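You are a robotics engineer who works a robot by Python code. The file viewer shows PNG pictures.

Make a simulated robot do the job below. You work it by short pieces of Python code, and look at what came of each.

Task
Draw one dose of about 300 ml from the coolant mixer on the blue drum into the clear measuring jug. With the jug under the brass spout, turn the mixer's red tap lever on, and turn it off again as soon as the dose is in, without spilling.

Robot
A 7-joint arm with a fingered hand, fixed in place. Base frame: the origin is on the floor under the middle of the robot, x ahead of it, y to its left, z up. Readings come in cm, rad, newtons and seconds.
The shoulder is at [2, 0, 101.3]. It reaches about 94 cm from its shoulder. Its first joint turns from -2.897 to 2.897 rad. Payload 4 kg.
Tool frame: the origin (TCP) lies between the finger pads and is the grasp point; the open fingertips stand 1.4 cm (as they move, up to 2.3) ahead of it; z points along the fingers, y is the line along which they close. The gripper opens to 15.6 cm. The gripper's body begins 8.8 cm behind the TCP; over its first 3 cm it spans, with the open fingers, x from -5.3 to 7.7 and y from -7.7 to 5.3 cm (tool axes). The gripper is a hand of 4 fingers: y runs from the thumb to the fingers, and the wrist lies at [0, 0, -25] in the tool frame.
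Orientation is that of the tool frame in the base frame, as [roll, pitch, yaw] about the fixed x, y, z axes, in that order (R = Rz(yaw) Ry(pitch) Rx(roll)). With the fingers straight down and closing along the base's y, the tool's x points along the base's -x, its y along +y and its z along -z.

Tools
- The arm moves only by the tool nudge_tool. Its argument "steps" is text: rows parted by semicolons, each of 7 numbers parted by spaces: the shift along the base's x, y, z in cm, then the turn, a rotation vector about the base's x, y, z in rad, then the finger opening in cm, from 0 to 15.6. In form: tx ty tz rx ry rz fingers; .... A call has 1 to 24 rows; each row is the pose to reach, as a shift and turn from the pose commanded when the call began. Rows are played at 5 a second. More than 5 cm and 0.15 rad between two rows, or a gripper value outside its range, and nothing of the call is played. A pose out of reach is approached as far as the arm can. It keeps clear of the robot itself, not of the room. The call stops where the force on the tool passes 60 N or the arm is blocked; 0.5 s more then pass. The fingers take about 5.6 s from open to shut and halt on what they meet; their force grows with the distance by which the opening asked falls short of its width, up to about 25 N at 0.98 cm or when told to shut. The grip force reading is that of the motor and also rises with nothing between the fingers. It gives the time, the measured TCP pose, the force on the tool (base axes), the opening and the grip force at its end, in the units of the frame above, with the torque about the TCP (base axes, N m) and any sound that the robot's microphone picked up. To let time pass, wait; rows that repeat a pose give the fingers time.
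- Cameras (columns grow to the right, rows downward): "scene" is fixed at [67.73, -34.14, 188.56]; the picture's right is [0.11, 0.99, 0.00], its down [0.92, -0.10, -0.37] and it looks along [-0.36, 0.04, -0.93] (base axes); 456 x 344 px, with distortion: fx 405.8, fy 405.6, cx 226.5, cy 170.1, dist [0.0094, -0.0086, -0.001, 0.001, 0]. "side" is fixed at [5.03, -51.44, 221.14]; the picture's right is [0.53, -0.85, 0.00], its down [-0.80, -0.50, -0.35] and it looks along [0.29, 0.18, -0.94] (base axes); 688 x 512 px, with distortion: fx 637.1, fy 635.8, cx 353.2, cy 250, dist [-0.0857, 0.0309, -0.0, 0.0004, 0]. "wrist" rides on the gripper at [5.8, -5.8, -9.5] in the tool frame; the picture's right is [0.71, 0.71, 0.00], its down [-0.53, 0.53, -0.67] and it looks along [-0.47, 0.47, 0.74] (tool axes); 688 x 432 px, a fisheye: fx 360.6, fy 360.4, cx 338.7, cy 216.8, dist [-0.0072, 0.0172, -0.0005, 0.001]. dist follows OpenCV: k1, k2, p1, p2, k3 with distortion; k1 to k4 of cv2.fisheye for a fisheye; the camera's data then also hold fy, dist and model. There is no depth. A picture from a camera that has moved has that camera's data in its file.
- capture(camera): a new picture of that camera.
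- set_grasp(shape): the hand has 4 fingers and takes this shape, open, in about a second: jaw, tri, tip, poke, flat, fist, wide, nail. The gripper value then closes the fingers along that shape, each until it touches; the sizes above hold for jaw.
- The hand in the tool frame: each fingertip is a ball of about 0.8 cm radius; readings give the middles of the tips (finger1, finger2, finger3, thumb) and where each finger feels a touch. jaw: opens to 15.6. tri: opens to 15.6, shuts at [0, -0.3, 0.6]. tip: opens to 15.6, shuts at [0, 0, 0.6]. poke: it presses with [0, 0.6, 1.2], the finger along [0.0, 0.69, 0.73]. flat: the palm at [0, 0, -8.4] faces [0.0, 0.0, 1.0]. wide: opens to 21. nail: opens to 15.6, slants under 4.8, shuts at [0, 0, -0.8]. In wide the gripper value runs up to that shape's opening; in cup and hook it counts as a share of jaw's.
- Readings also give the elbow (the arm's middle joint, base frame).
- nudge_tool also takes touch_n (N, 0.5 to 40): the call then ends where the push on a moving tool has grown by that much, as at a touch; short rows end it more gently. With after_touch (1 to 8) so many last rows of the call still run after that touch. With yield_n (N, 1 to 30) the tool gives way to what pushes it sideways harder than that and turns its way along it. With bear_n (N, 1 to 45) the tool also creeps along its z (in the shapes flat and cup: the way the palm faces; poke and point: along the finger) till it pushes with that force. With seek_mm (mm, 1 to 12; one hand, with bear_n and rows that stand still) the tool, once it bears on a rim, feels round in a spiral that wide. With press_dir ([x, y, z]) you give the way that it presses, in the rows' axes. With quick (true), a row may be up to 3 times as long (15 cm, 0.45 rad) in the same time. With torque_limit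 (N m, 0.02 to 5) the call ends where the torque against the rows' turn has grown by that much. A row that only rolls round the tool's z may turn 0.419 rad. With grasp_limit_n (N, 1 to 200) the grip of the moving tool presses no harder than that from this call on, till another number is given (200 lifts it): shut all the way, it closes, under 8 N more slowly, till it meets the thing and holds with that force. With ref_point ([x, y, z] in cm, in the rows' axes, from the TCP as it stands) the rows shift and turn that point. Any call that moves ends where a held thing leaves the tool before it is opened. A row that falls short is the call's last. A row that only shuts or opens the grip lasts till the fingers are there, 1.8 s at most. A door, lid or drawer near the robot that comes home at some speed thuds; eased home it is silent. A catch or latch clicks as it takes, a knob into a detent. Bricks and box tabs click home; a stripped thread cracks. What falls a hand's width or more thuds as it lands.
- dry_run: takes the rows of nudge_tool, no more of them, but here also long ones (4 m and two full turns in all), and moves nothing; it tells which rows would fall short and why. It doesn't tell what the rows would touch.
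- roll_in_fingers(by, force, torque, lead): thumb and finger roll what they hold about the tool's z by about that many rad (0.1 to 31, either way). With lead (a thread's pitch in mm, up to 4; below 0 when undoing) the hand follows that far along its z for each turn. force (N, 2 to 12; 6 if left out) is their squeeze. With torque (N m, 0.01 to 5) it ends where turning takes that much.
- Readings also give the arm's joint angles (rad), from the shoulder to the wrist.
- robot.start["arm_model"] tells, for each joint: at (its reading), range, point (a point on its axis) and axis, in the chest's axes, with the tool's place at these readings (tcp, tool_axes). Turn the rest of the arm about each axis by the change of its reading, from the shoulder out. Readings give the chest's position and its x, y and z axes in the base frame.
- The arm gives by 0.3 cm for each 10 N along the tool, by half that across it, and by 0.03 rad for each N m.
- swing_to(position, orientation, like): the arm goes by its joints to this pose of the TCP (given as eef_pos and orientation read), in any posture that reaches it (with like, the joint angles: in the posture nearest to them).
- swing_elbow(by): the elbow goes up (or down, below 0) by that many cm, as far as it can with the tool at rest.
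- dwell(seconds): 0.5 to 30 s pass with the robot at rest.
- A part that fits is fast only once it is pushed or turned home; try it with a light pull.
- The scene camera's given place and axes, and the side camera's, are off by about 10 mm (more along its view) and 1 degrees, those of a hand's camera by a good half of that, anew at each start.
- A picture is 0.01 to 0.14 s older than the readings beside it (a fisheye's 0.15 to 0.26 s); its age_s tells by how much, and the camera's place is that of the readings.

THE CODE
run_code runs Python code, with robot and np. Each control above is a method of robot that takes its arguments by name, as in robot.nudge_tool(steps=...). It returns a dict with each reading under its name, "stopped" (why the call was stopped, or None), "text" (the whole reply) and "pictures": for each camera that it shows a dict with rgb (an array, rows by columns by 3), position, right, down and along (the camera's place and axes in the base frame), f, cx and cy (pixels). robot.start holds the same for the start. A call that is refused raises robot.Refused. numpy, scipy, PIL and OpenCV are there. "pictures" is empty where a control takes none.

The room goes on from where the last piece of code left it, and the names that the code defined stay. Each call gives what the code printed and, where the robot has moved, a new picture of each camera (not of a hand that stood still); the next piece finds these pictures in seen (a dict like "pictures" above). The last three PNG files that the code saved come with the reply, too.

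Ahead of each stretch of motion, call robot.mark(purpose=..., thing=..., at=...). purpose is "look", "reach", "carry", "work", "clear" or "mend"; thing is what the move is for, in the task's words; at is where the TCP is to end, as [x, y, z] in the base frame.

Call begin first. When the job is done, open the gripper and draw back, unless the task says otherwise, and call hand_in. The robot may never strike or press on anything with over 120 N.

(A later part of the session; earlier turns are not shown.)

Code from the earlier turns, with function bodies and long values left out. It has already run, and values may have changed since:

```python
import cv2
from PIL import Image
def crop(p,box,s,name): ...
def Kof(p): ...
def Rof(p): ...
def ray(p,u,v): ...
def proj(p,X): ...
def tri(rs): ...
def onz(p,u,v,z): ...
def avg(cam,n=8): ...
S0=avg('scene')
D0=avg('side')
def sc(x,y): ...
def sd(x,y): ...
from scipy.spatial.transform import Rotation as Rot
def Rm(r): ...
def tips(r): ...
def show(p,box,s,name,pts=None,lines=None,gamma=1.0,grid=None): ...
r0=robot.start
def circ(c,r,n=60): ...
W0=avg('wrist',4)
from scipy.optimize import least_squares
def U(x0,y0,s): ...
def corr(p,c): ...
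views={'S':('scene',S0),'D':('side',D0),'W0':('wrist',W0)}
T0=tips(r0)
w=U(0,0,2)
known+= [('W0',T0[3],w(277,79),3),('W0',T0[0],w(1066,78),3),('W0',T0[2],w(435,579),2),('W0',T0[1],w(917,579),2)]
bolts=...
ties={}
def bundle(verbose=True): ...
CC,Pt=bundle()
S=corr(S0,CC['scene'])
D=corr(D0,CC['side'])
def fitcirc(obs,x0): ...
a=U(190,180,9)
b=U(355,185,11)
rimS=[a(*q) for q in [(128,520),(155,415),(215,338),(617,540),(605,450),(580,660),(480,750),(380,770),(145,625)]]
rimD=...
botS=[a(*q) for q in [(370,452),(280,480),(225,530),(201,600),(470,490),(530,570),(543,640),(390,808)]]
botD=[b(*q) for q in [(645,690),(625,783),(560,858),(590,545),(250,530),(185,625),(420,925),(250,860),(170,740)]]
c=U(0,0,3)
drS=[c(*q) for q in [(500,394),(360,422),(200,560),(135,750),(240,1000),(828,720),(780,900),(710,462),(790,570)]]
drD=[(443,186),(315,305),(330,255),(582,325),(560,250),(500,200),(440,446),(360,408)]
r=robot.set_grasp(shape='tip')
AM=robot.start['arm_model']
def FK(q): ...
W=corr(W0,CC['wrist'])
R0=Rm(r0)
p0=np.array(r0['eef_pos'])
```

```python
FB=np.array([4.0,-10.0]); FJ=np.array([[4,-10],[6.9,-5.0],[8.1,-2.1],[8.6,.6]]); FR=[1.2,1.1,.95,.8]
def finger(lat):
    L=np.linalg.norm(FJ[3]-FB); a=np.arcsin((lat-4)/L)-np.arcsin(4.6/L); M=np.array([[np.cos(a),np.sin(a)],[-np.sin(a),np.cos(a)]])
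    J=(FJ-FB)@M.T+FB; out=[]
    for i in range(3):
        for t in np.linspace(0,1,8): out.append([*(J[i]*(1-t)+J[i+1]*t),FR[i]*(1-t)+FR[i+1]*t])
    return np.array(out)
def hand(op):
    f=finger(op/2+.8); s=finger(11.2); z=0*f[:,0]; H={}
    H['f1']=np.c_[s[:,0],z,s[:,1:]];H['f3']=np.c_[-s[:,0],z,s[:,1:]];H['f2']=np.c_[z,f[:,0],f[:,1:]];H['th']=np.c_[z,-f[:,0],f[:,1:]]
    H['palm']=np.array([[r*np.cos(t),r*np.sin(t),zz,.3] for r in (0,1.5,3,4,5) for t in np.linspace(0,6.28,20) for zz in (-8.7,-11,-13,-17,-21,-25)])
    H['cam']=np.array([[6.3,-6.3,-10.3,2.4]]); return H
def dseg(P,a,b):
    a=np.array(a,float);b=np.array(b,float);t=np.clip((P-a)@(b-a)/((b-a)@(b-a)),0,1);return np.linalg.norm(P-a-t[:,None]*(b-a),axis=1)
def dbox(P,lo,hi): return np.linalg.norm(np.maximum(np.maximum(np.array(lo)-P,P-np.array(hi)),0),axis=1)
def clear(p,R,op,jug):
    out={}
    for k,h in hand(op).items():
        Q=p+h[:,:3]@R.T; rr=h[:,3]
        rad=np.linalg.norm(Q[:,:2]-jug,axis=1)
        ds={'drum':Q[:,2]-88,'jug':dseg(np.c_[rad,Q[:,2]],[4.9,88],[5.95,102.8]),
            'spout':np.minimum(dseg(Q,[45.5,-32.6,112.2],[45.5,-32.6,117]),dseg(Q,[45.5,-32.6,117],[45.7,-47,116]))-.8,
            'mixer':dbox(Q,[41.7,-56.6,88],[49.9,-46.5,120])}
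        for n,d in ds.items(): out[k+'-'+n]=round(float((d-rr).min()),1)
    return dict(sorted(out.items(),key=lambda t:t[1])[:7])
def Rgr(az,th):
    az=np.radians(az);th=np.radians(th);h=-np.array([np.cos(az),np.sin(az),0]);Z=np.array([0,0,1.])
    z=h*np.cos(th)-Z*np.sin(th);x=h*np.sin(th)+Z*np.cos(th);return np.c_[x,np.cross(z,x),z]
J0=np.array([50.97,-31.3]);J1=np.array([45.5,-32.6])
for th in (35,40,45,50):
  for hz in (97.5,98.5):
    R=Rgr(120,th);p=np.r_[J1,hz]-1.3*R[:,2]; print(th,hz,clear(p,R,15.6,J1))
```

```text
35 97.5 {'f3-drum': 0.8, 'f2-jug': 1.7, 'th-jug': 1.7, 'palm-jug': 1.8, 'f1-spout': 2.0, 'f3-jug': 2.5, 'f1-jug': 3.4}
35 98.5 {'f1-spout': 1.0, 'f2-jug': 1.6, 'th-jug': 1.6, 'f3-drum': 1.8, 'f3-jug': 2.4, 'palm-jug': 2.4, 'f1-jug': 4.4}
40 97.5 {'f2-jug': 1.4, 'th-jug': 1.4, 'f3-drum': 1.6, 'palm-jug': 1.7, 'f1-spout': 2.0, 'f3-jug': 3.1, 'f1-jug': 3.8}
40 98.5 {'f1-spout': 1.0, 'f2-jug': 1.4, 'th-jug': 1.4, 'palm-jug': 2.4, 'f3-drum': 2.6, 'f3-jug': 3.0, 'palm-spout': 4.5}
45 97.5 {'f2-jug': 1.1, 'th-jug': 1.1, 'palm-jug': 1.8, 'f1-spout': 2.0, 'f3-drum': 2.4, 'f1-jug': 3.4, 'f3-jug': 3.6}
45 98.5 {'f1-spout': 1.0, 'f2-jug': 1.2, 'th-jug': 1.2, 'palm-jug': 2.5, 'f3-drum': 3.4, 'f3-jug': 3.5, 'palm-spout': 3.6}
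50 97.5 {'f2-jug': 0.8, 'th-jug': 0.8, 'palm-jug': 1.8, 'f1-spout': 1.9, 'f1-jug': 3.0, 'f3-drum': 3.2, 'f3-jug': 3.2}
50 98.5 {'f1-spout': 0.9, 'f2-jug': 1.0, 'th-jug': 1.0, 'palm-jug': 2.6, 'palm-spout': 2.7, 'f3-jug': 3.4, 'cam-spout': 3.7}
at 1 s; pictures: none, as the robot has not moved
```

```python
for th in (35,38,40,45):
    R=Rgr(120,th);p=np.r_[J1,97.7]-1.3*R[:,2]; print(th,clear(p,R,11.2,J1))
from scipy.spatial.transform import Slerp
from scipy.interpolate import CubicSpline
cmd={'p':np.array(r0['eef_pos'],float),'R':Rm(r0),'g':15.6}
def rows_of(poses):
    return '; '.join(' '.join('%.4f'%v for v in [*(p-cmd['p']),*Rot.from_matrix(R@cmd['R'].T).as_rotvec(),g]) for p,R,g in poses)
def path(way,n,ease=True):
    # way: list of (p,R,g) after the current pose; smooth curve through them
    W=[(cmd['p'],cmd['R'],cmd['g'])]+[(np.array(p,float),R,g) for p,R,g in way]
    d=[0]+[max(np.linalg.norm(W[i+1][0]-W[i][0]),30*Rot.from_matrix(W[i+1][1]@W[i][1].T).magnitude(),1e-3) for i in range(len(W)-1)]
    s=np.cumsum(d);s/=s[-1]; cs=CubicSpline(s,[x[0] for x in W],bc_type='natural'); sl=Slerp(s,Rot.from_matrix([x[1] for x in W]))
    v=np.ones(n)
    if ease and n>=6: v[0]=.4;v[1]=.8;v[-2]=.7;v[-1]=.35
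    u=np.clip(np.cumsum(v)/v.sum(),0,1)
    return [(cs(t),sl(t).as_matrix(),float(np.interp(t,s,[x[2] for x in W]))) for t in u]
def maxstep(poses):
    W=[(cmd['p'],cmd['R'],0)]+poses
    return max(np.linalg.norm(W[i+1][0]-W[i][0]) for i in range(len(poses))),max(Rot.from_matrix(W[i+1][1]@W[i][1].T).magnitude() for i in range(len(poses)))
def play(poses,quiet=False,**kw):
    r=robot.nudge_tool(steps=rows_of(poses),**kw)
    if r['stopped']: cmd.update(p=np.array(r['eef_pos'],float),R=Rm(r),g=poses[-1][2])
    else: cmd.update(p=np.array(poses[-1][0]),R=poses[-1][1],g=poses[-1][2])
    if not quiet: print(r['text'])
    return r
RJ=Rgr(120,39); hJ=np.array([np.cos(np.radians(120)),np.sin(np.radians(120)),0])
pG=np.r_[J0,97.7]-1.3*RJ[:,2]
pPre=pG+13*hJ+[0,0,2.0]
print(pG,pPre,Rot.from_matrix(RJ@cmd['R'].T).magnitude())
PP=path([(pPre,RJ,15.6)],20); print(maxstep(PP))
for p,R,g in PP[9::2]: print(p.round(1),list(clear(p,R,g,J0).items())[:3])
for t in np.linspace(0,1,6): print(t,list(clear(pPre*(1-t)+pG*t,RJ,15.6,J0).items())[:5])
print(robot.dry_run(steps=rows_of(PP+[(pG,RJ,15.6),(pG+np.r_[J1-J0,0],RJ,15.6)]))['text'])
```

```text
35 {'f2-jug': -0.0, 'th-jug': -0.0, 'f3-drum': 1.0, 'f1-spout': 1.8, 'palm-jug': 2.0, 'f3-jug': 2.4, 'f1-jug': 3.6}
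38 {'f2-jug': -0.0, 'th-jug': -0.0, 'f3-drum': 1.5, 'f1-spout': 1.8, 'palm-jug': 1.9, 'f3-jug': 2.8, 'f1-jug': 3.8}
40 {'f2-jug': -0.0, 'th-jug': -0.0, 'f1-spout': 1.8, 'f3-drum': 1.8, 'palm-jug': 1.9, 'f3-jug': 3.0, 'f1-jug': 4.0}
45 {'f2-jug': -0.0, 'th-jug': -0.0, 'f1-spout': 1.8, 'palm-jug': 2.0, 'f3-drum': 2.6, 'f1-jug': 3.6, 'f3-jug': 3.6}
[ 50.46485513 -30.42506341  98.51811651] [ 43.96485513 -19.16673316 100.51811651] 2.2056789618281623
(np.float64(1.6633553519345294), 0.12085912119606425)
[ 42.4  -9.3 111.8] [('th-jug', 15.0), ('f1-spout', 16.5), ('th-spout', 17.8)]
[ 42.8 -11.5 109.3] [('f1-spout', 13.0), ('th-jug', 13.1), ('f3-drum', 15.4)]
[ 43.1 -13.7 106.8] [('f1-spout', 10.1), ('th-jug', 11.4), ('f3-drum', 11.8)]
[ 43.5 -15.8 104.3] [('f1-spout', 7.9), ('f3-drum', 8.4), ('th-jug', 10.2)]
[ 43.8 -18.  101.8] [('f3-drum', 5.2), ('f1-spout', 6.9), ('f1-jug', 7.7)]
[ 44.  -19.2 100.5] [('f3-drum', 3.6), ('f1-jug', 6.4), ('f1-spout', 6.9)]
0.0 [('f3-drum', 3.6), ('f1-jug', 6.4), ('f1-spout', 6.9), ('f2-jug', 9.5), ('th-jug', 9.5)]
0.2 [('f3-drum', 3.2), ('f1-spout', 5.4), ('f1-jug', 5.9), ('f2-jug', 7.4), ('th-jug', 7.4)]
0.4 [('f3-drum', 2.8), ('f1-spout', 4.7), ('f2-jug', 5.5), ('th-jug', 5.5), ('f1-jug', 5.9)]
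0.6000000000000001 [('f3-drum', 2.4), ('f2-jug', 3.9), ('th-jug', 3.9), ('f1-spout', 4.5), ('f1-jug', 5.4)]
0.8 [('f3-drum', 2.0), ('f2-jug', 2.7), ('th-jug', 2.7), ('palm-jug', 4.1), ('f1-spout', 4.5)]
1.0 [('f2-jug', 1.5), ('th-jug', 1.5), ('f3-drum', 1.6), ('palm-jug', 1.9), ('f3-jug', 2.9)]
every row is in reach
fingertips at the last pose, as now bent (base frame): [[48.2, -37.3, 107.7], [37.8, -36.5, 98.1], [41.1, -25.1, 90.3], [52.7, -27.9, 98.1]]
at 1 s; pictures: scene, wrist, side
```

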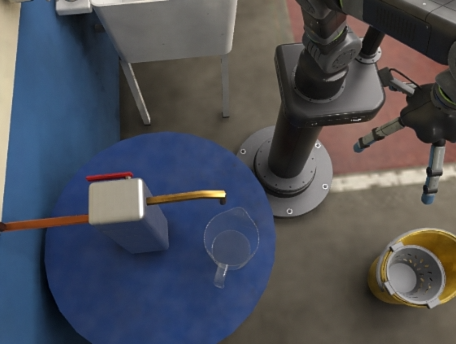

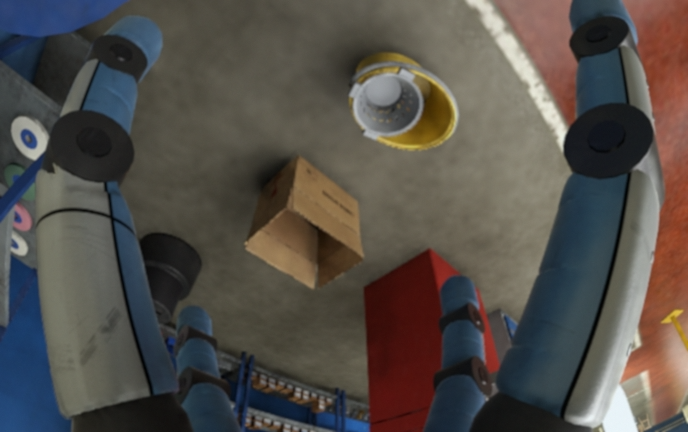

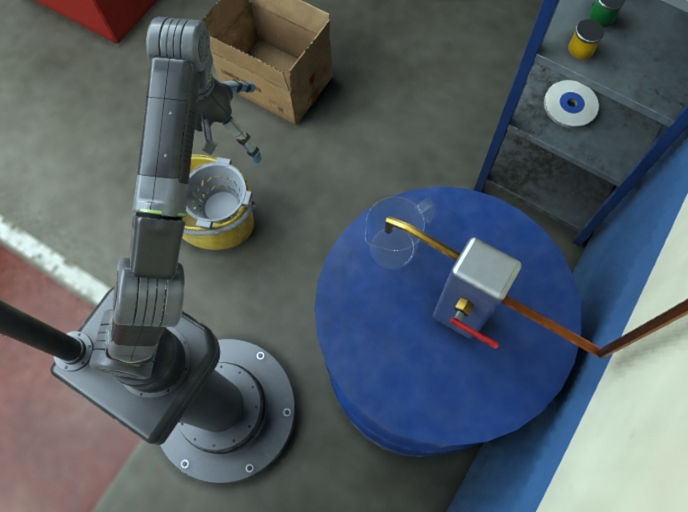

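```python
RL=np.c_[[0,-1,0],[0,0,-1],[1,0,0]].astype(float)
pE=pG+np.r_[J1-J0,0]
chain=[(pPre,RJ,15.6),(pG,RJ,15.6),(pE,RJ,15.6),(pE+11*hJ+[0,0,.5],RJ,15.6)]
sl=Slerp([0,1],Rot.from_matrix([RJ,RL])); print(Rot.from_matrix(RL@RJ.T).magnitude())
chain+=[(np.array([29,-30,108.]),sl(.4).as_matrix(),10),(np.array([28,-57,110.3]),RL,5),(np.array([37,-57,110.3]),RL,5)]
piv=np.array([37,-51.6,110.3])
for sgn in (-1,1):
    ex=[]
    for a in (.5,1.,1.5):
        Q=Rot.from_rotvec([sgn*a,0,0]).as_matrix(); ex.append((piv+Q@[0,-5.4,0],Q@RL,2))
    print(robot.dry_run(steps=rows_of(chain+ex))['text'])
```

```text
1.6040122210345287
would fall short: row 6, 7, 8, 9, 10 (row 6: joint 2, 5 at its end (1 is at the shoulder); short by 4.4 cm and 0.192 rad; another posture of the arm reaches the last pose)
fingertips at the last pose, as now bent (base frame): [[36.1, -52.8, 126.8], [37.6, -60.6, 115.0], [36.1, -51.3, 104.4], [37.6, -43.5, 116.2]]
would fall short: row 6, 7, 8, 9, 10 (row 6: joint 2, 5 at its end (1 is at the shoulder); short by 4.4 cm and 0.192 rad; another posture of the arm reaches the last pose)
fingertips at the last pose, as now bent (base frame): [[36.1, -52.8, 93.7], [37.6, -43.5, 104.2], [36.1, -51.3, 116.0], [37.6, -60.6, 105.4]]
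at 1 s; pictures: scene, wrist, side
```

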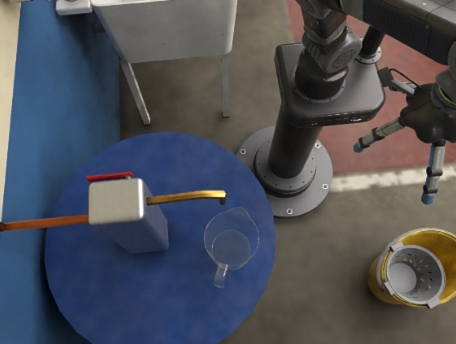

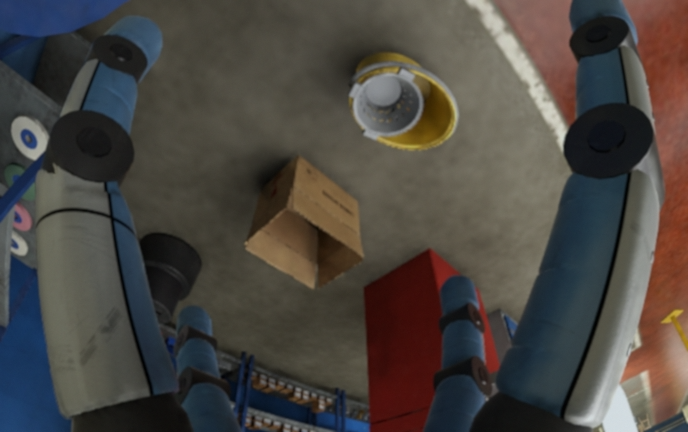

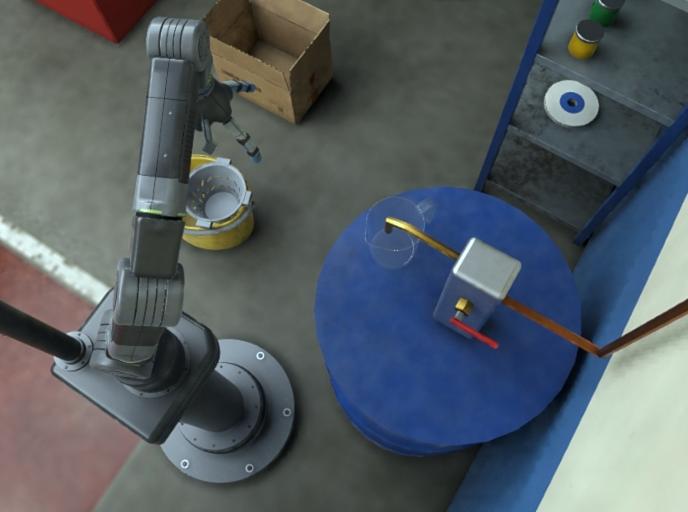

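```python
RG=np.array(AM['range']); AP=np.array(AM['point']); AX=np.array(AM['axis']); AX/=np.linalg.norm(AX,axis=1)[:,None]; AT=np.array(AM['at'])
def FK(q):
    Rs=Rot.from_rotvec(AX*(np.array(q)-AT)[:,None]).as_matrix(); R=np.eye(3);t=np.array([0,0,101.3]);pts=[]
    for i in range(7):
        pts.append(R@AP[i]+t); t=t+R@(AP[i]-Rs[i]@AP[i]); R=R@Rs[i]
    return R@AM['tcp']+t,R@np.array(AM['tool_axes']).T,np.array(pts)
def IK(p,R,q0,wq=.02,m=0.0):
    def res(q):
        a,B,_=FK(q); return np.r_[a-p,30*Rot.from_matrix(B@R.T).as_rotvec(),wq*(q-q0)]
    so=least_squares(res,np.clip(q0,RG[:,0]+m+1e-3,RG[:,1]-m-1e-3),bounds=(RG[:,0]+m,RG[:,1]-m),max_nfev=60); return so.x,np.linalg.norm(so.fun[:6])
rng=np.random.default_rng(0)
def fam(p,R,n=50):
    out=[]
    for i in range(n):
        q,e=IK(p,R,rng.uniform(RG[:,0],RG[:,1]),wq=0)
        if e<.1: out.append(np.r_[q,FK(q)[2][3],np.minimum(q-RG[:,0],RG[:,1]-q).min()])
    out=np.array(out); return out[np.argsort(out[:,0])]
np.set_printoptions(precision=2,suppress=True,linewidth=160)
print('jug');print(fam(pG,RJ))
print('lever');print(fam(np.array([37,-57,110.3]),RL))
```

```text
jug
[[ -0.85   0.88  -1.58   2.02   1.     0.41   1.49  21.35  16.53 121.96   0.54]
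 [ -0.85   0.9   -1.59   2.02  -2.11  -0.42  -1.68  21.6   16.8  121.51   0.54]
 [ -0.85   0.79  -1.53   2.02  -2.34  -0.34  -1.51  20.11  15.05 124.11   0.53]
 [ -0.85   0.78  -1.52   2.02   0.77   0.33   1.66  19.92  14.8  124.42   0.54]
 [ -0.85   0.74  -1.5    2.02   0.67   0.31   1.74  19.43  14.14 125.19   0.54]
 [ -0.84   0.7   -1.48   2.02  -2.6   -0.29  -1.3   18.88  13.37 126.01   0.26]
 [ -0.83   0.63  -1.43   2.02  -2.85  -0.26  -1.09  17.95  11.95 127.33   0.01]
 [ -0.8    1.3   -1.78   2.02  -1.66  -0.77  -1.88  26.31  19.9  110.66   0.54]
 [ -0.8    0.54  -1.35   2.02  -0.09   0.25   2.38  16.73   9.93 128.85   0.54]
 [ -0.78   0.5   -1.32   2.02  -0.25   0.26   2.52  16.2    8.98 129.45   0.48]
 [ -0.76   0.47  -1.29   2.02  -0.37   0.27   2.62  15.81   8.27 129.86   0.38]
 [ -0.75   1.5   -1.88   2.02  -1.52  -0.96  -1.88  28.16  19.46 104.68   0.54]
 [ -0.7    0.4   -1.19   2.02  -0.63   0.3    2.84  14.8    6.31 130.81   0.16]
 [ -0.68   0.37  -1.15   2.02   2.44  -0.32  -0.24  14.48   5.66 131.08   0.43]
 [ -0.65   0.35  -1.11   2.02  -0.77   0.33   2.95  14.19   5.03 131.31   0.05]
 [ -0.61   0.33  -1.07   2.02  -0.83   0.35   3.    13.88   4.36 131.54   0.  ]
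 [ -0.61   0.33  -1.07   2.02  -0.83   0.35   3.    13.87   4.35 131.54   0.  ]
 [ -0.61   0.33  -1.07   2.02  -0.83   0.35   3.    13.87   4.35 131.54   0.  ]
 [ -0.61   0.33  -1.07   2.02  -0.83   0.35   3.    13.87   4.35 131.55   0.  ]
 [  0.25   0.18  -0.09   2.02   1.9   -0.55   0.13  11.02  -2.67 132.7    0.54]
 [  0.41   0.18   0.08   2.02  -1.28   0.57  -3.    10.74  -3.47 132.7    0.  ]
 [  0.46   0.18   0.13   2.02  -1.29   0.58  -3.    10.65  -3.74 132.7    0.01]
 [  0.77   0.2    0.47   2.02   1.8   -0.63   0.17  10.08  -5.46 132.6    0.54]
 [  0.9    0.21   0.61   2.02   1.77  -0.66   0.18   9.79  -6.37 132.5    0.54]
 [  0.98   0.22   0.7    2.02   1.75  -0.68   0.19   9.61  -6.99 132.41   0.54]
 [  0.98   0.23   0.7    2.02   1.75  -0.68   0.19   9.6   -7.02 132.41   0.54]
 [  1.04   0.24   0.77   2.02   1.73  -0.7    0.19   9.43  -7.58 132.32   0.54]
 [  1.22   0.29   0.98   2.02  -1.47   0.76  -2.94   8.85  -9.67 131.86   0.06]
 [  1.25   0.31   1.02   2.02   1.66  -0.78   0.21   8.71 -10.22 131.72   0.54]
 [  1.29   0.33   1.07   2.02  -1.5    0.8   -2.93   8.55 -10.86 131.53   0.07]
 [  1.3    1.8    2.06   2.02   0.56  -2.    -0.36  13.79 -30.08  95.76   0.01]
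 [  1.35   1.69   1.99   2.02   0.68  -1.94  -0.26  12.4  -31.    98.95   0.07]
 [  1.51   0.63   1.43   2.02   1.43  -1.09   0.2    6.99 -19.38 127.27   0.54]
 [  1.52   0.74   1.5    2.02   1.37  -1.18   0.18   6.79 -21.94 125.18   0.54]
 [  1.53   0.77   1.52   2.02   1.35  -1.21   0.17   6.76 -22.57 124.6    0.54]
 [  1.53   0.92   1.6    2.02   1.26  -1.34   0.14   6.85 -25.68 121.09   0.54]
 [  2.29  -0.8    1.61   2.02  -2.32  -0.35  -1.53  20.21  15.18 123.94   0.54]
 [  2.32  -1.21   1.41   2.02  -1.75  -0.68  -1.86  25.26  19.61 113.51   0.26]
 [  2.33  -1.28   1.37   2.02  -1.68  -0.75  -1.88  26.11  19.86 111.24   0.18]
 [  2.4   -0.44   1.89   2.02   2.66  -0.28  -0.42  15.39   7.48 130.27   0.21]
 [  2.41  -0.43   1.9    2.02   2.62  -0.29  -0.39  15.27   7.23 130.39   0.24]
 [  2.44  -0.4    1.95   2.02   2.51  -0.3   -0.3   14.82   6.34 130.8    0.35]]
lever
[[ -2.24  -0.85   2.34   1.35  -1.02  -1.74  -1.95  16.15 -22.18 120.85   0.22]
 [ -2.23  -0.84   2.36   1.35  -1.04  -1.73  -1.96  15.88 -22.2  121.02   0.2 ]
 [ -2.18  -0.81   2.44   1.35  -1.09  -1.7   -1.98  14.78 -22.3  121.65   0.12]
 [ -1.1   -1.02  -2.01   1.35  -2.3   -0.92  -1.88  -8.05 -27.04 116.87   0.44]
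 [ -1.08  -1.06  -1.96   1.35  -2.37  -0.9   -1.85  -8.63 -27.27 116.06   0.41]
 [ -1.08  -1.07  -1.95   1.35  -2.38  -0.89  -1.84  -8.78 -27.33 115.84   0.4 ]
 [ -1.05  -1.13  -1.85   1.35   0.63   0.85   1.37  -9.76 -27.77 114.15   0.11]
 [ -1.02  -1.29  -1.66   1.35  -2.82  -0.79  -1.6  -11.26 -28.68 110.04   0.04]
 [ -1.02  -1.33  -1.61   1.35   0.22   0.78   1.6  -11.5  -28.92 108.78   0.13]
 [ -1.02  -1.34  -1.6    1.35   0.2    0.77   1.61 -11.53 -28.97 108.55   0.12]
 [  0.69   1.21  -1.39   1.35  -0.43  -1.98  -1.67  23.46 -22.28 112.15   0.02]
 [  0.88   0.87  -0.84   1.35  -0.99  -1.76  -1.94  16.73 -22.14 120.47   0.25]
 [  0.88   1.92  -2.3    1.35   0.79  -1.86  -0.98  19.9  -26.01  92.47   0.14]
 [  0.93   0.83  -0.75   1.35  -1.06  -1.72  -1.96  15.52 -22.23 121.24   0.29]
 [  0.93   0.83  -0.74   1.35  -1.06  -1.71  -1.97  15.4  -22.24 121.31   0.29]
 [  1.01   0.78  -0.61   1.35  -1.15  -1.66  -2.    13.66 -22.41 122.2    0.35]
 [  1.03   0.77  -0.57   1.35  -1.18  -1.64  -2.    13.12 -22.46 122.43   0.37]
 [  1.08   0.75  -0.48   1.35  -1.23  -1.61  -2.02  12.01 -22.59 122.84   0.4 ]
 [  1.15   0.73  -0.39   1.35  -1.28  -1.57  -2.03  10.78 -22.75 123.21   0.44]
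 [  1.29   0.71  -0.16   1.35  -1.41  -1.48  -2.05   7.98 -23.16 123.72   0.53]
 [  1.32   0.7   -0.12   1.35  -1.43  -1.46  -2.05   7.49 -23.24 123.76   0.54]
 [  1.61   0.72   0.32   1.35  -1.66  -1.29  -2.06   2.23 -24.21 123.4    0.72]
 [  1.69   0.74   0.45   1.35  -1.74  -1.24  -2.05   0.67 -24.55 122.98   0.77]
 [  1.84   0.81   0.71   1.35  -1.91  -1.13  -2.02  -2.59 -25.34 121.58   0.88]
 [  1.86   0.83   0.74   1.35  -1.93  -1.11  -2.01  -3.06 -25.47 121.31   0.9 ]
 [  1.91   1.92   2.31   1.35   2.12  -1.    -0.88  -5.96 -30.54  92.42   0.14]
 [  2.01   0.96   1.03   1.35  -2.19  -0.97  -1.93  -6.81 -26.6  118.32   0.67]
 [  2.01   0.98   1.06   1.35   0.92   0.96   1.23  -7.1  -26.7  118.     0.  ]
 [  2.01   0.98   1.06   1.35   0.92   0.96   1.23  -7.1  -26.7  118.     0.  ]
 [  2.02   0.99   1.08   1.35   0.9    0.95   1.24  -7.37 -26.8  117.7    0.01]
 [  2.03   1.76   2.04   1.35   2.46  -0.87  -1.02  -9.37 -30.43  96.87   0.3 ]
 [  2.07   1.07   1.2    1.35  -2.38  -0.89  -1.84  -8.78 -27.33 115.85   0.48]
 [  2.1    1.57   1.81   1.35   2.85  -0.78  -1.24 -11.32 -29.94 102.11   0.02]
 [  2.1    1.57   1.8    1.35   2.86  -0.78  -1.25 -11.36 -29.92 102.3    0.  ]
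 [  2.11   1.51   1.74   1.35  -0.17   0.77   1.83 -11.59 -29.73 103.79   0.19]
 [  2.12   1.43   1.65   1.35   0.01   0.77   1.72 -11.72 -29.39 106.06   0.19]]
at 1 s; pictures: none, as the robot has not moved
```

```python
Rz=lambda d:Rot.from_euler('z',d,degrees=True).as_matrix()
Ry=lambda d:Rot.from_euler('y',d,degrees=True).as_matrix()
Rx=lambda d:Rot.from_euler('x',d,degrees=True).as_matrix()
for yaw in (0,-10):
    chain=[(pPre,RJ,15.6),(pG,RJ,15.6),(pE,RJ,15.6),(pE+11*hJ+[0,0,.5],RJ,15.6)]
    R1=Rz(-20)@RL; sl=Slerp([0,1],Rot.from_matrix([RJ,R1]))
    chain+=[(np.array([30,-30,106.]),sl(.4).as_matrix(),10),(np.array([29,-54,110.3]),R1,5),(np.array([37,-57,110.3]),Rz(yaw)@RL,5)]
    for sgn in (-1,1):
        ex=[]
        for a in (.3,.6,.9,1.2,1.5):
            Q=Rot.from_rotvec([sgn*a,0,0]).as_matrix(); ex.append((piv+Q@[0,-5.4,0],Q@Rz(yaw)@RL,2))
        print(yaw,sgn,robot.dry_run(steps=rows_of(chain+ex))['text'].split('\n')[0])
```

```text
0 -1 would fall short: row 7, 8, 9, 10, 11, 12 (row 7: joint 2, 5 at its end (1 is at the shoulder); short by 7.6 cm and 0.349 rad; another posture of the arm reaches the last pose)
0 1 would fall short: row 7, 8, 9, 10, 11, 12 (row 7: joint 2, 5 at its end (1 is at the shoulder); short by 7.6 cm and 0.349 rad; another posture of the arm reaches the last pose)
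-10 -1 would fall short: row 7, 8, 9, 10, 11, 12 (row 7: joint 2, 5 at its end (1 is at the shoulder); short by 4.2 cm and 0.105 rad; another posture of the arm reaches the last pose)
-10 1 would fall short: row 7, 8 (row 7: joint 2, 5 at its end (1 is at the shoulder); short by 4.2 cm and 0.105 rad; another posture of the arm reaches the last pose)
at 1 s; pictures: scene, wrist, side
```

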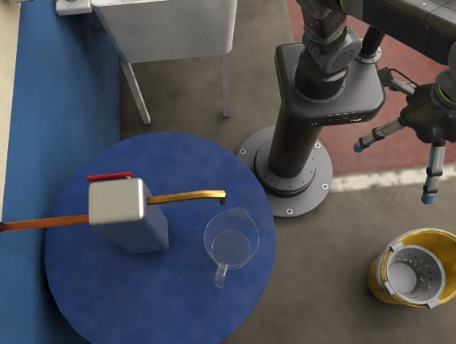

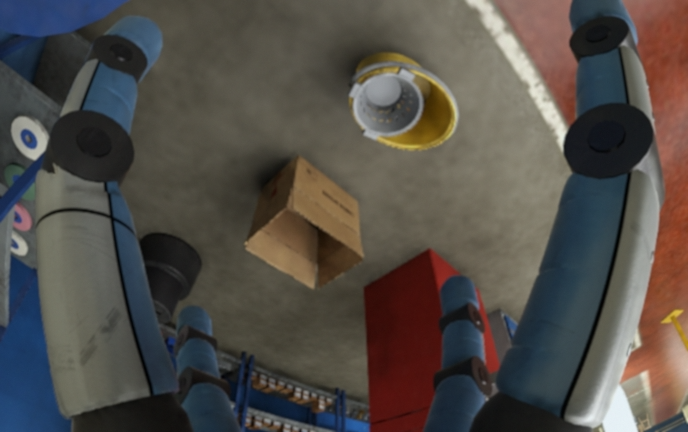

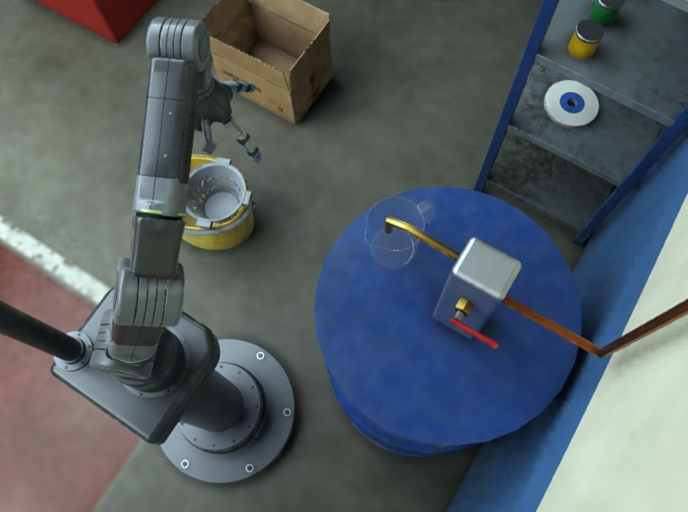

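```python
qB=np.array([-1.03,-1.22,-1.75,1.35,0.45,0.81,1.47])
def best(p,R,q):
    out=None
    for m in (0,.05,.1,.15,.2,.25,.3):
        q2,e=IK(p,R,q,m=m)
        if e>.05: break
        out=(m,q2.round(2),FK(q2)[2][3].round(0))
    return out
for x,yaw in ((28,0),(28,-15),(31,0),(31,-10)): print(x,yaw,best(np.array([x,-57,110.3]),Rz(yaw)@RL,qB))
for a in (-90,-60,-30,0,30,60,90):
    print(a,best(piv+Rx(a)@[0,-6,0],Rx(a)@RL,qB))
```

```text
28 0 (0.05, array([-0.84, -1.34, -1.59,  1.4 ,  0.21,  0.91,  1.6 ]), array([-17., -26., 109.]))
28 -15 (0.3, array([-0.69, -1.17, -1.67,  1.69,  0.61,  0.56,  1.31]), array([-19., -22., 114.]))
31 0 (0.1, array([-0.89, -1.35, -1.58,  1.39,  0.2 ,  0.86,  1.61]), array([-15., -27., 108.]))
31 -10 (0.3, array([-0.8 , -1.17, -1.7 ,  1.6 ,  0.58,  0.64,  1.35]), array([-16., -24., 114.]))
-90 (0.25, array([-0.9 , -1.22, -1.52,  1.55,  0.28,  0.68,  0.1 ]), array([-14., -26., 113.]))
-60 (0.2, array([-0.97, -1.27, -1.53,  1.42,  0.2 ,  0.74,  0.65]), array([-12., -28., 111.]))
-30 (0.15, array([-1.02, -1.25, -1.63,  1.33,  0.31,  0.8 ,  1.07]), array([-11., -28., 111.]))
0 (0.15, array([-1.04, -1.27, -1.69,  1.32,  0.36,  0.81,  1.52]), array([-11., -29., 111.]))
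30 (0.15, array([-1.03, -1.23, -1.8 ,  1.38,  0.53,  0.81,  1.89]), array([-11., -28., 111.]))
60 (0.2, array([-0.98, -1.24, -1.81,  1.5 ,  0.57,  0.76,  2.32]), array([-12., -28., 111.]))
90 (0.25, array([-0.92, -1.21, -1.81,  1.64,  0.66,  0.71,  2.75]), array([-14., -27., 112.]))
at 1 s; pictures: none, as the robot has not moved
```

```python
robot.mark(purpose="reach",thing="clear measuring jug",at=[float(v) for v in pG.round(1)])
r1=play(PP)
W1=avg('wrist',8);S1=avg('scene',4);D1=avg('side',4)
W=corr(W1,CC['wrist'])
show(W,(0,0,688,432),2,'a.png',[Pt['nozzle'],Pt['jug lip'],Pt['base c1']],[circ([*J0,102.74],5.84),circ([*J0,88.05],4.8)])
show(corr(S1,CC['scene']),(180,120,340,290),6,'b.png',tips(r1),gamma=.8)
show(corr(D1,CC['side']),(260,150,440,300),6,'c.png',tips(r1),gamma=.8)
```

```text
t: 5.5
eef_pos: [43.88, -19.28, 100.42]
orientation: [3.139, -0.89, -1.042]
ft_force: [-0.4, -0.2, -0.6]
ft_torque: [-0.03, -0.01, -0.04]
grip_width: 15.53
grip_force: 0.0
shape: tip
fingertips: [[11.45, 0.02, -1.12], [0.1, 8.69, 0.61], [-11.5, 0.03, -1.08], [0.0, -8.61, 0.62]]
joint angles: [-1.477, -0.648, -1.285, 2.286, 1.541, -1.354, 0.346]
elbow: [3.98, -19.08, 127.94]
joints allow a turn about the tool's z of: [2.618, -3.316]
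chest position: [0.04, 0.05, 101.28]
chest axes: [[1.0, 0.0, 0.0], [0.0, 1.0, 0.0], [0.0, 0.0, 1.0]]
wrist noise 3.991953077794564 None
scene noise 0.6033706015732053 None
side noise 0.6328247968151886 None
at 6 s; pictures: scene, wrist, side, a.png, b.png, c.png
```

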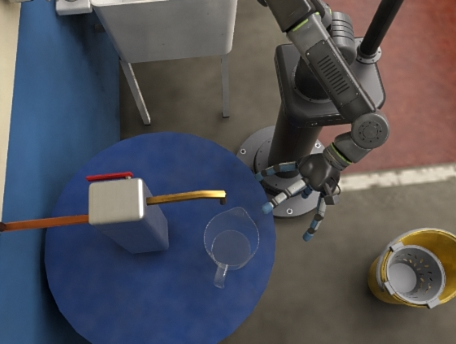

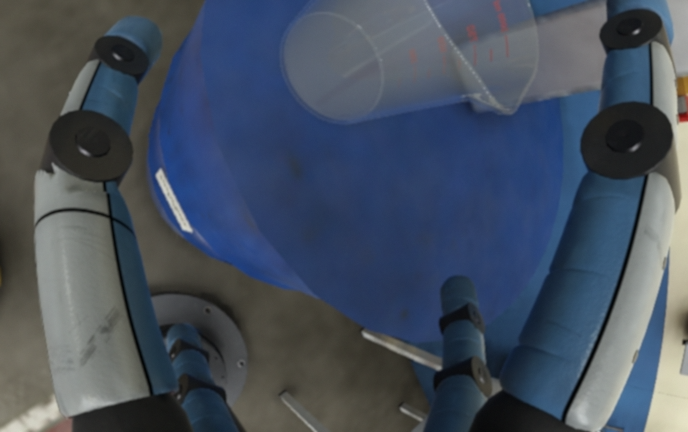

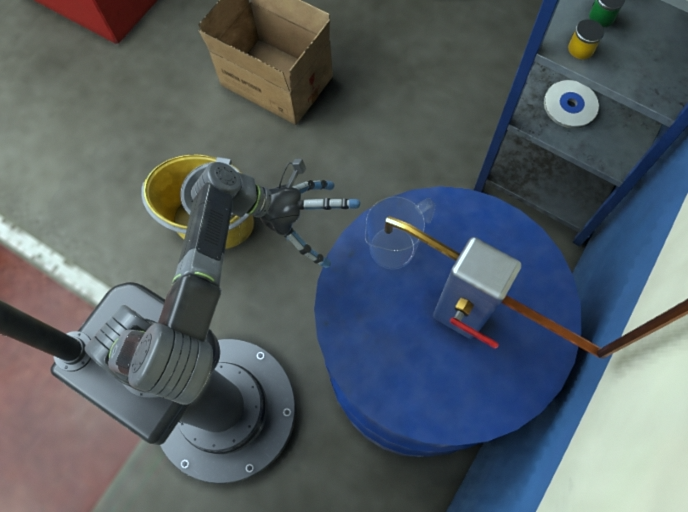

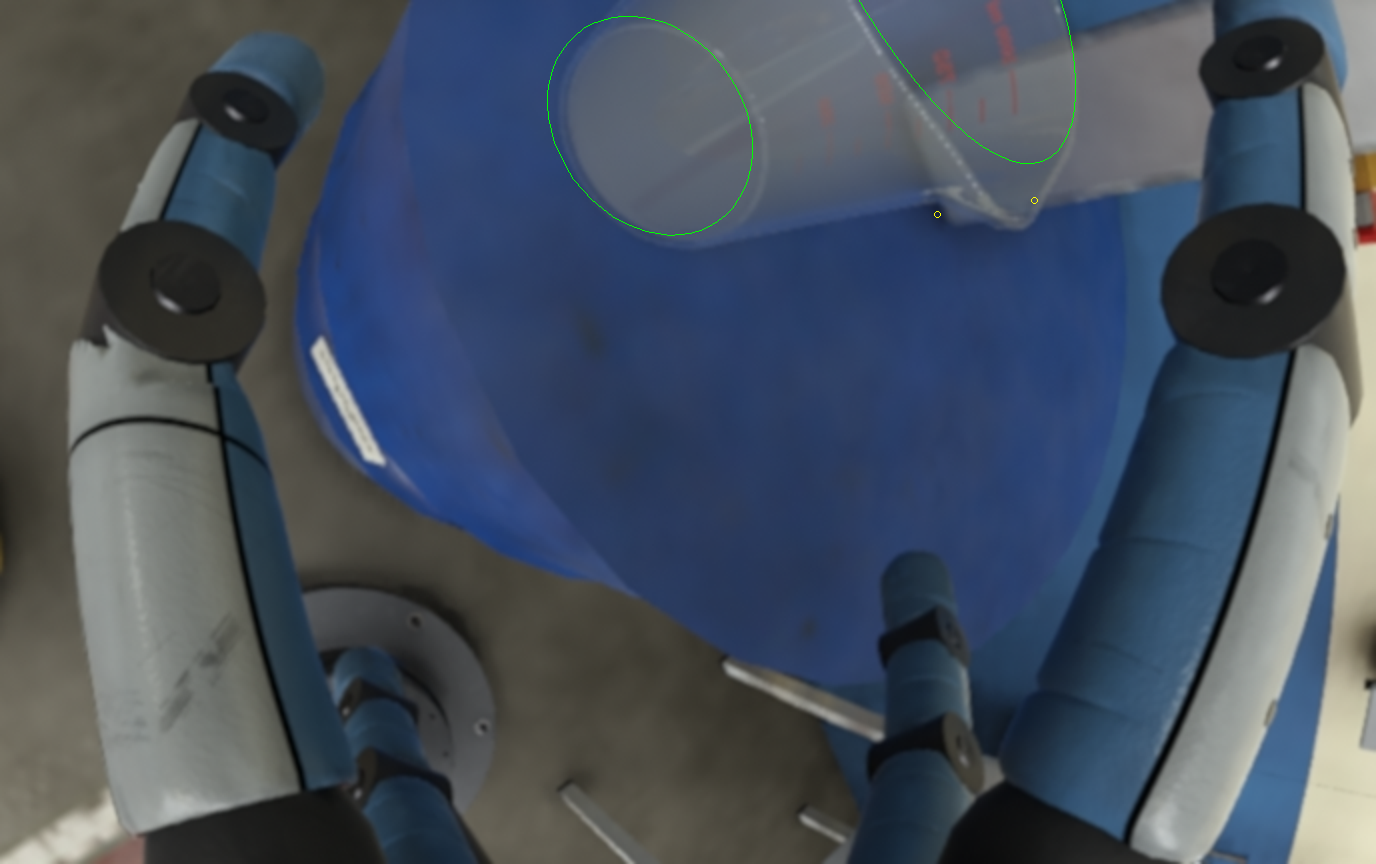

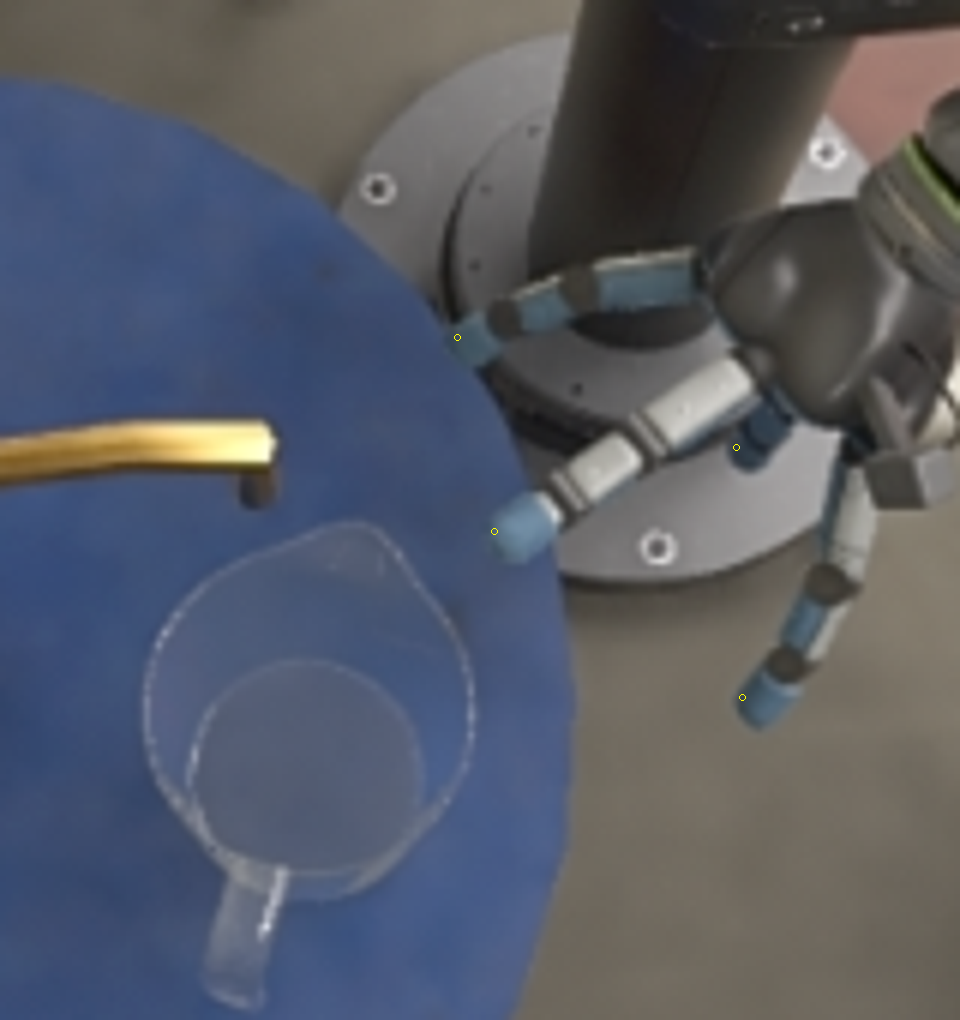

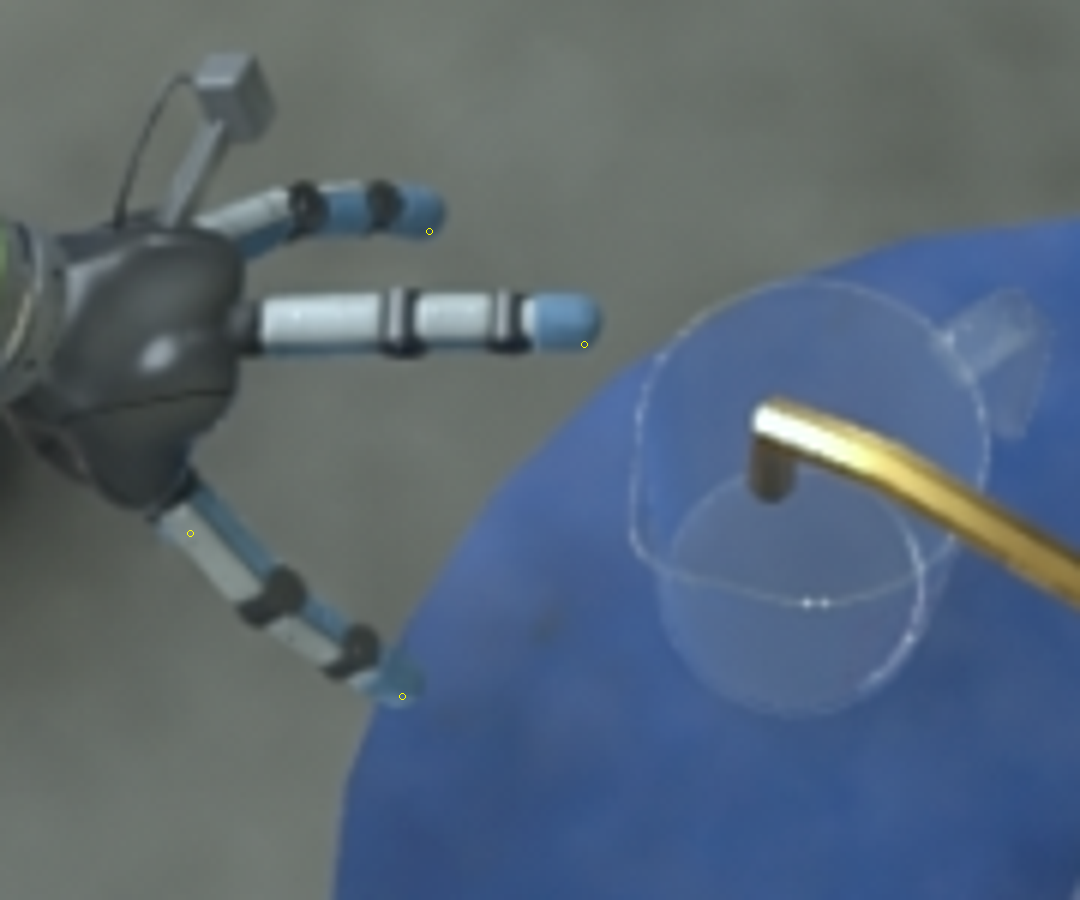

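```python
W1=avg('wrist',24); W=corr(W1,CC['wrist'])
def enh(p,box,s,name,lo=None,hi=None):
    a=p['f32'][box[1]:box[3],box[0]:box[2]] if 'f32' in p else p['rgb'][box[1]:box[3],box[0]:box[2]].astype(float)
    lo=np.percentile(a,.5) if lo is None else lo; hi=np.percentile(a,99.8) if hi is None else hi
    a=cv2.resize(a,None,fx=s,fy=s,interpolation=cv2.INTER_CUBIC); Image.fromarray(np.clip((a-lo)/(hi-lo)*255,0,255).astype(np.uint8)).save(name)
enh(W1,(270,0,550,135),5,'a.png',50,170)
red=W1['f32'][...,0]-W1['f32'][...,1]
q={'f32':np.repeat(red[...,None],3,2)}; enh(q,(350,0,530,110),7,'b.png',-12,25)
a=U(180,120,6);b=U(260,150,6);T1=tips(r1)
for i,us,ud in [(0,a(518,537),b(577,320)),(1,a(468,345),b(400,684)),(3,a(759,706),b(423,211))]:
    X,e=tri([ray(S,*us),ray(D,*ud)]); print(X-T1[i],e)
```

```text
wrist noise 3.8683452846551476 None
[0.42 0.62 0.45] [0.08382637147615146, 0.0838263714761562]
[ 0.33  0.36 -0.09] [0.020548731020835424, 0.020548731020834262]
[0.42 0.51 0.32] [0.007003255689229969, 0.007003255689248976]
at 6 s; pictures: a.png, b.png
```

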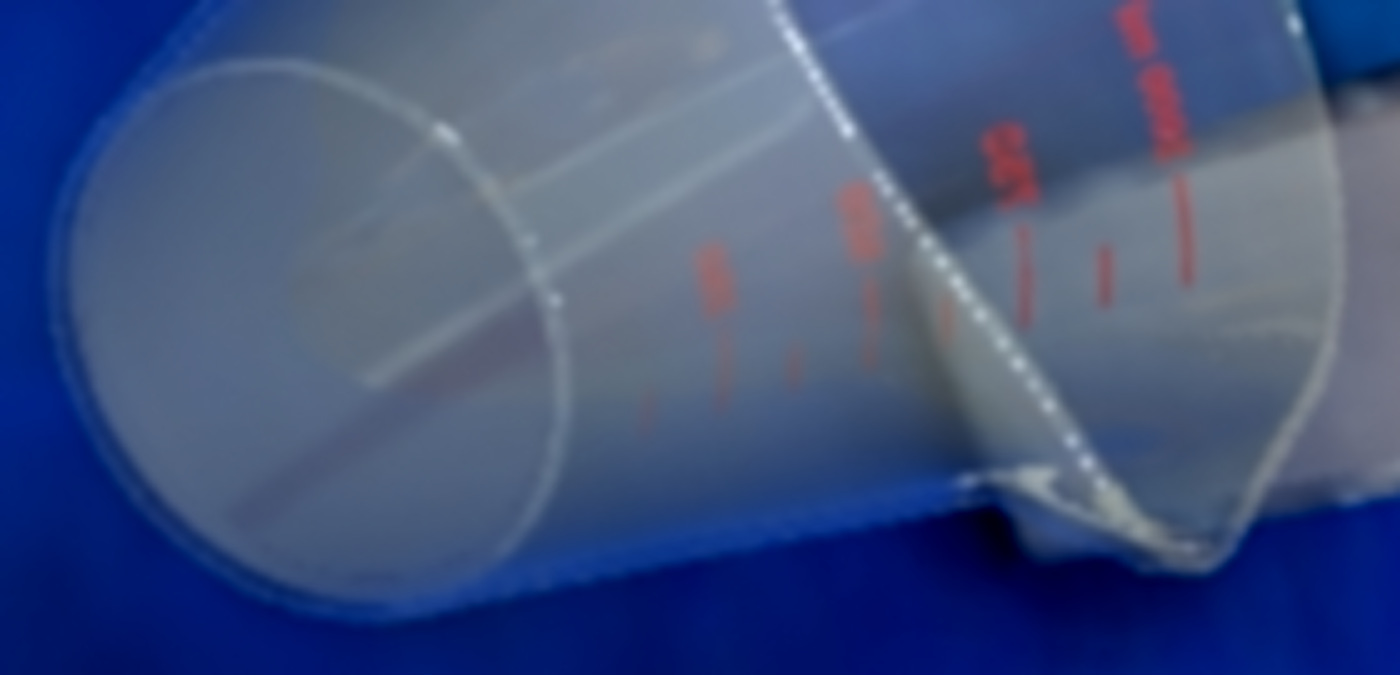

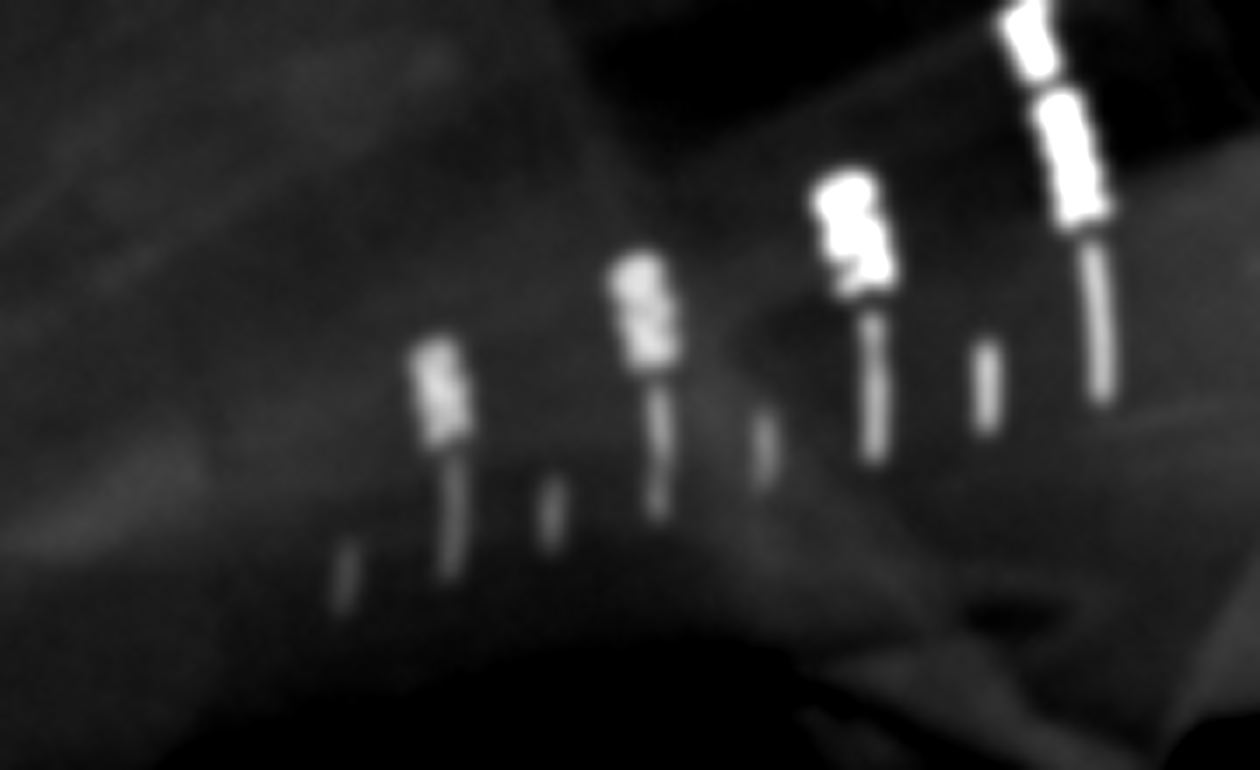

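```python
a=U(270,0,5);b=U(350,0,7)
rimW=[a(*q) for q in [(775,5),(793,38),(847,131),(925,240),(1015,360),(1293,22),(1325,120),(1338,220),(1334,310)]]
botW=[a(*q) for q in [(270,64),(360,85),(445,133),(500,190),(540,275),(563,400),(545,500),(505,565),(190,78)]]
botO=[a(*q) for q in [(50,290),(62,190),(110,110),(75,420),(150,525),(260,598),(380,622)]]
ticks=[b(*q) for q in [(346,577),(455,520),(553,514),(660,455),(766,448),(876,390),(988,388),(1099,325)]]
def res(x):
    c=x[:2];o=[]
    o+=[np.linalg.norm(onz(W,*uv,x[2])[:2]-c)-5.84 for uv in rimW]
    o+=[np.linalg.norm(onz(W,*uv,x[3])[:2]-c)-x[4] for uv in botW]
    o+=[np.linalg.norm(onz(W,*uv,x[3])[:2]-c)-x[4]-.06 for uv in botO]
    return o
so=least_squares(res,[*J0,102.7,88,4.8]);xj=so.x;print(xj,np.std(so.fun))
def oncone(p,uv,xj,far=True,dr=0):
    o,d=ray(p,*uv); k=(5.84-xj[4])/(xj[2]-xj[3]); r0_=xj[4]+dr+k*(o[2]-xj[3]); e=o[:2]-xj[:2]
    t=np.sort(np.roots([d[:2]@d[:2]-(k*d[2])**2,2*(e@d[:2]-r0_*k*d[2]),e@e-r0_**2]).real)
    X=o+d*t[1 if far else 0]; return X[2]-xj[3],np.degrees(np.arctan2(*(X[:2]-xj[:2])[::-1]))
TH=np.array([oncone(W,uv,xj) for uv in ticks]);print(TH)
k=(5.84-xj[4])/(xj[2]-xj[3])
def volm(h,r,h0): r1=r+k*h0;r2=r+k*h; return np.pi*(h-h0)*(r1*r1+r1*r2+r2*r2)/3
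sv=least_squares(lambda x:volm(TH[:,0],*x)-125*np.arange(1,9),[4.6,.2]);print(sv.x,sv.fun)
```

```text
[ 50.37 -31.59 102.38  88.24   4.88] 0.06814617450582978
[[   1.98 -128.85]
 [   3.67 -125.47]
 [   5.13 -129.16]
 [   6.59 -125.45]
 [   7.98 -128.73]
 [   9.34 -125.35]
 [  10.65 -128.9 ]
 [  11.91 -125.  ]]
[4.83 0.39] [-4.24  4.24  0.44  0.83 -0.2  -0.   -0.06 -1.02]
at 6 s; pictures: none, as the robot has not moved
```

```python
Jr=np.array([50.45,-31.65])
pG=np.r_[Jr,97.7]-1.3*RJ[:,2]
robot.mark(purpose="reach",thing="clear measuring jug",at=[float(v) for v in pG.round(1)])
PP=path([(pG,RJ,15.0)],9)+[(pG,RJ,10.0),(pG,RJ,10.0)]
r2=play(PP,grasp_limit_n=10)
W2=avg('wrist',8);S2=avg('scene',4);D2=avg('side',4)
W=corr(W2,CC['wrist'])
show(W,(0,0,688,432),2,'a.png',[Pt['nozzle']-[.45,.45,.2]],[circ([*Jr,102.38],5.84),circ([*Jr,88.24],4.88)])
show(corr(S2,CC['scene']),(170,150,310,300),6,'b.png',tips(r2),gamma=.8)
```

```text
t: 9.7
eef_pos: [49.99, -30.81, 98.31]
orientation: [3.138, -0.889, -1.043]
ft_force: [0.6, 0.3, 0.2]
mean force: [-0.09, 0.04, 0.01]
ft_torque: [-0.01, 0.02, 0.02]
grip_width: 10.44
grip_force: 9.6
shape: tip
fingertips: [[9.87, -0.02, 0.14], [-0.03, 5.92, 0.59], [-9.77, -0.01, 0.02], [0.05, -6.34, 0.57]]
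touch: [-, [-0.01, 5.43, 0.54], -, [-0.03, -5.79, 0.61]]
joint angles: [-1.595, -0.75, -1.628, 2.037, 1.36, -1.185, 0.173]
elbow: [6.13, -22.43, 124.95]
joints allow a turn about the tool's z of: [2.967, -3.142]
chest position: [0.04, 0.05, 101.28]
chest axes: [[1.0, 0.0, 0.0], [0.0, 1.0, 0.0], [0.0, 0.0, 1.0]]
wrist noise 5.0619667022911194 None
scene noise 0.6018508765103392 None
side noise 0.6324581533081384 None
at 10 s; pictures: scene, wrist, side, a.png, b.png
```

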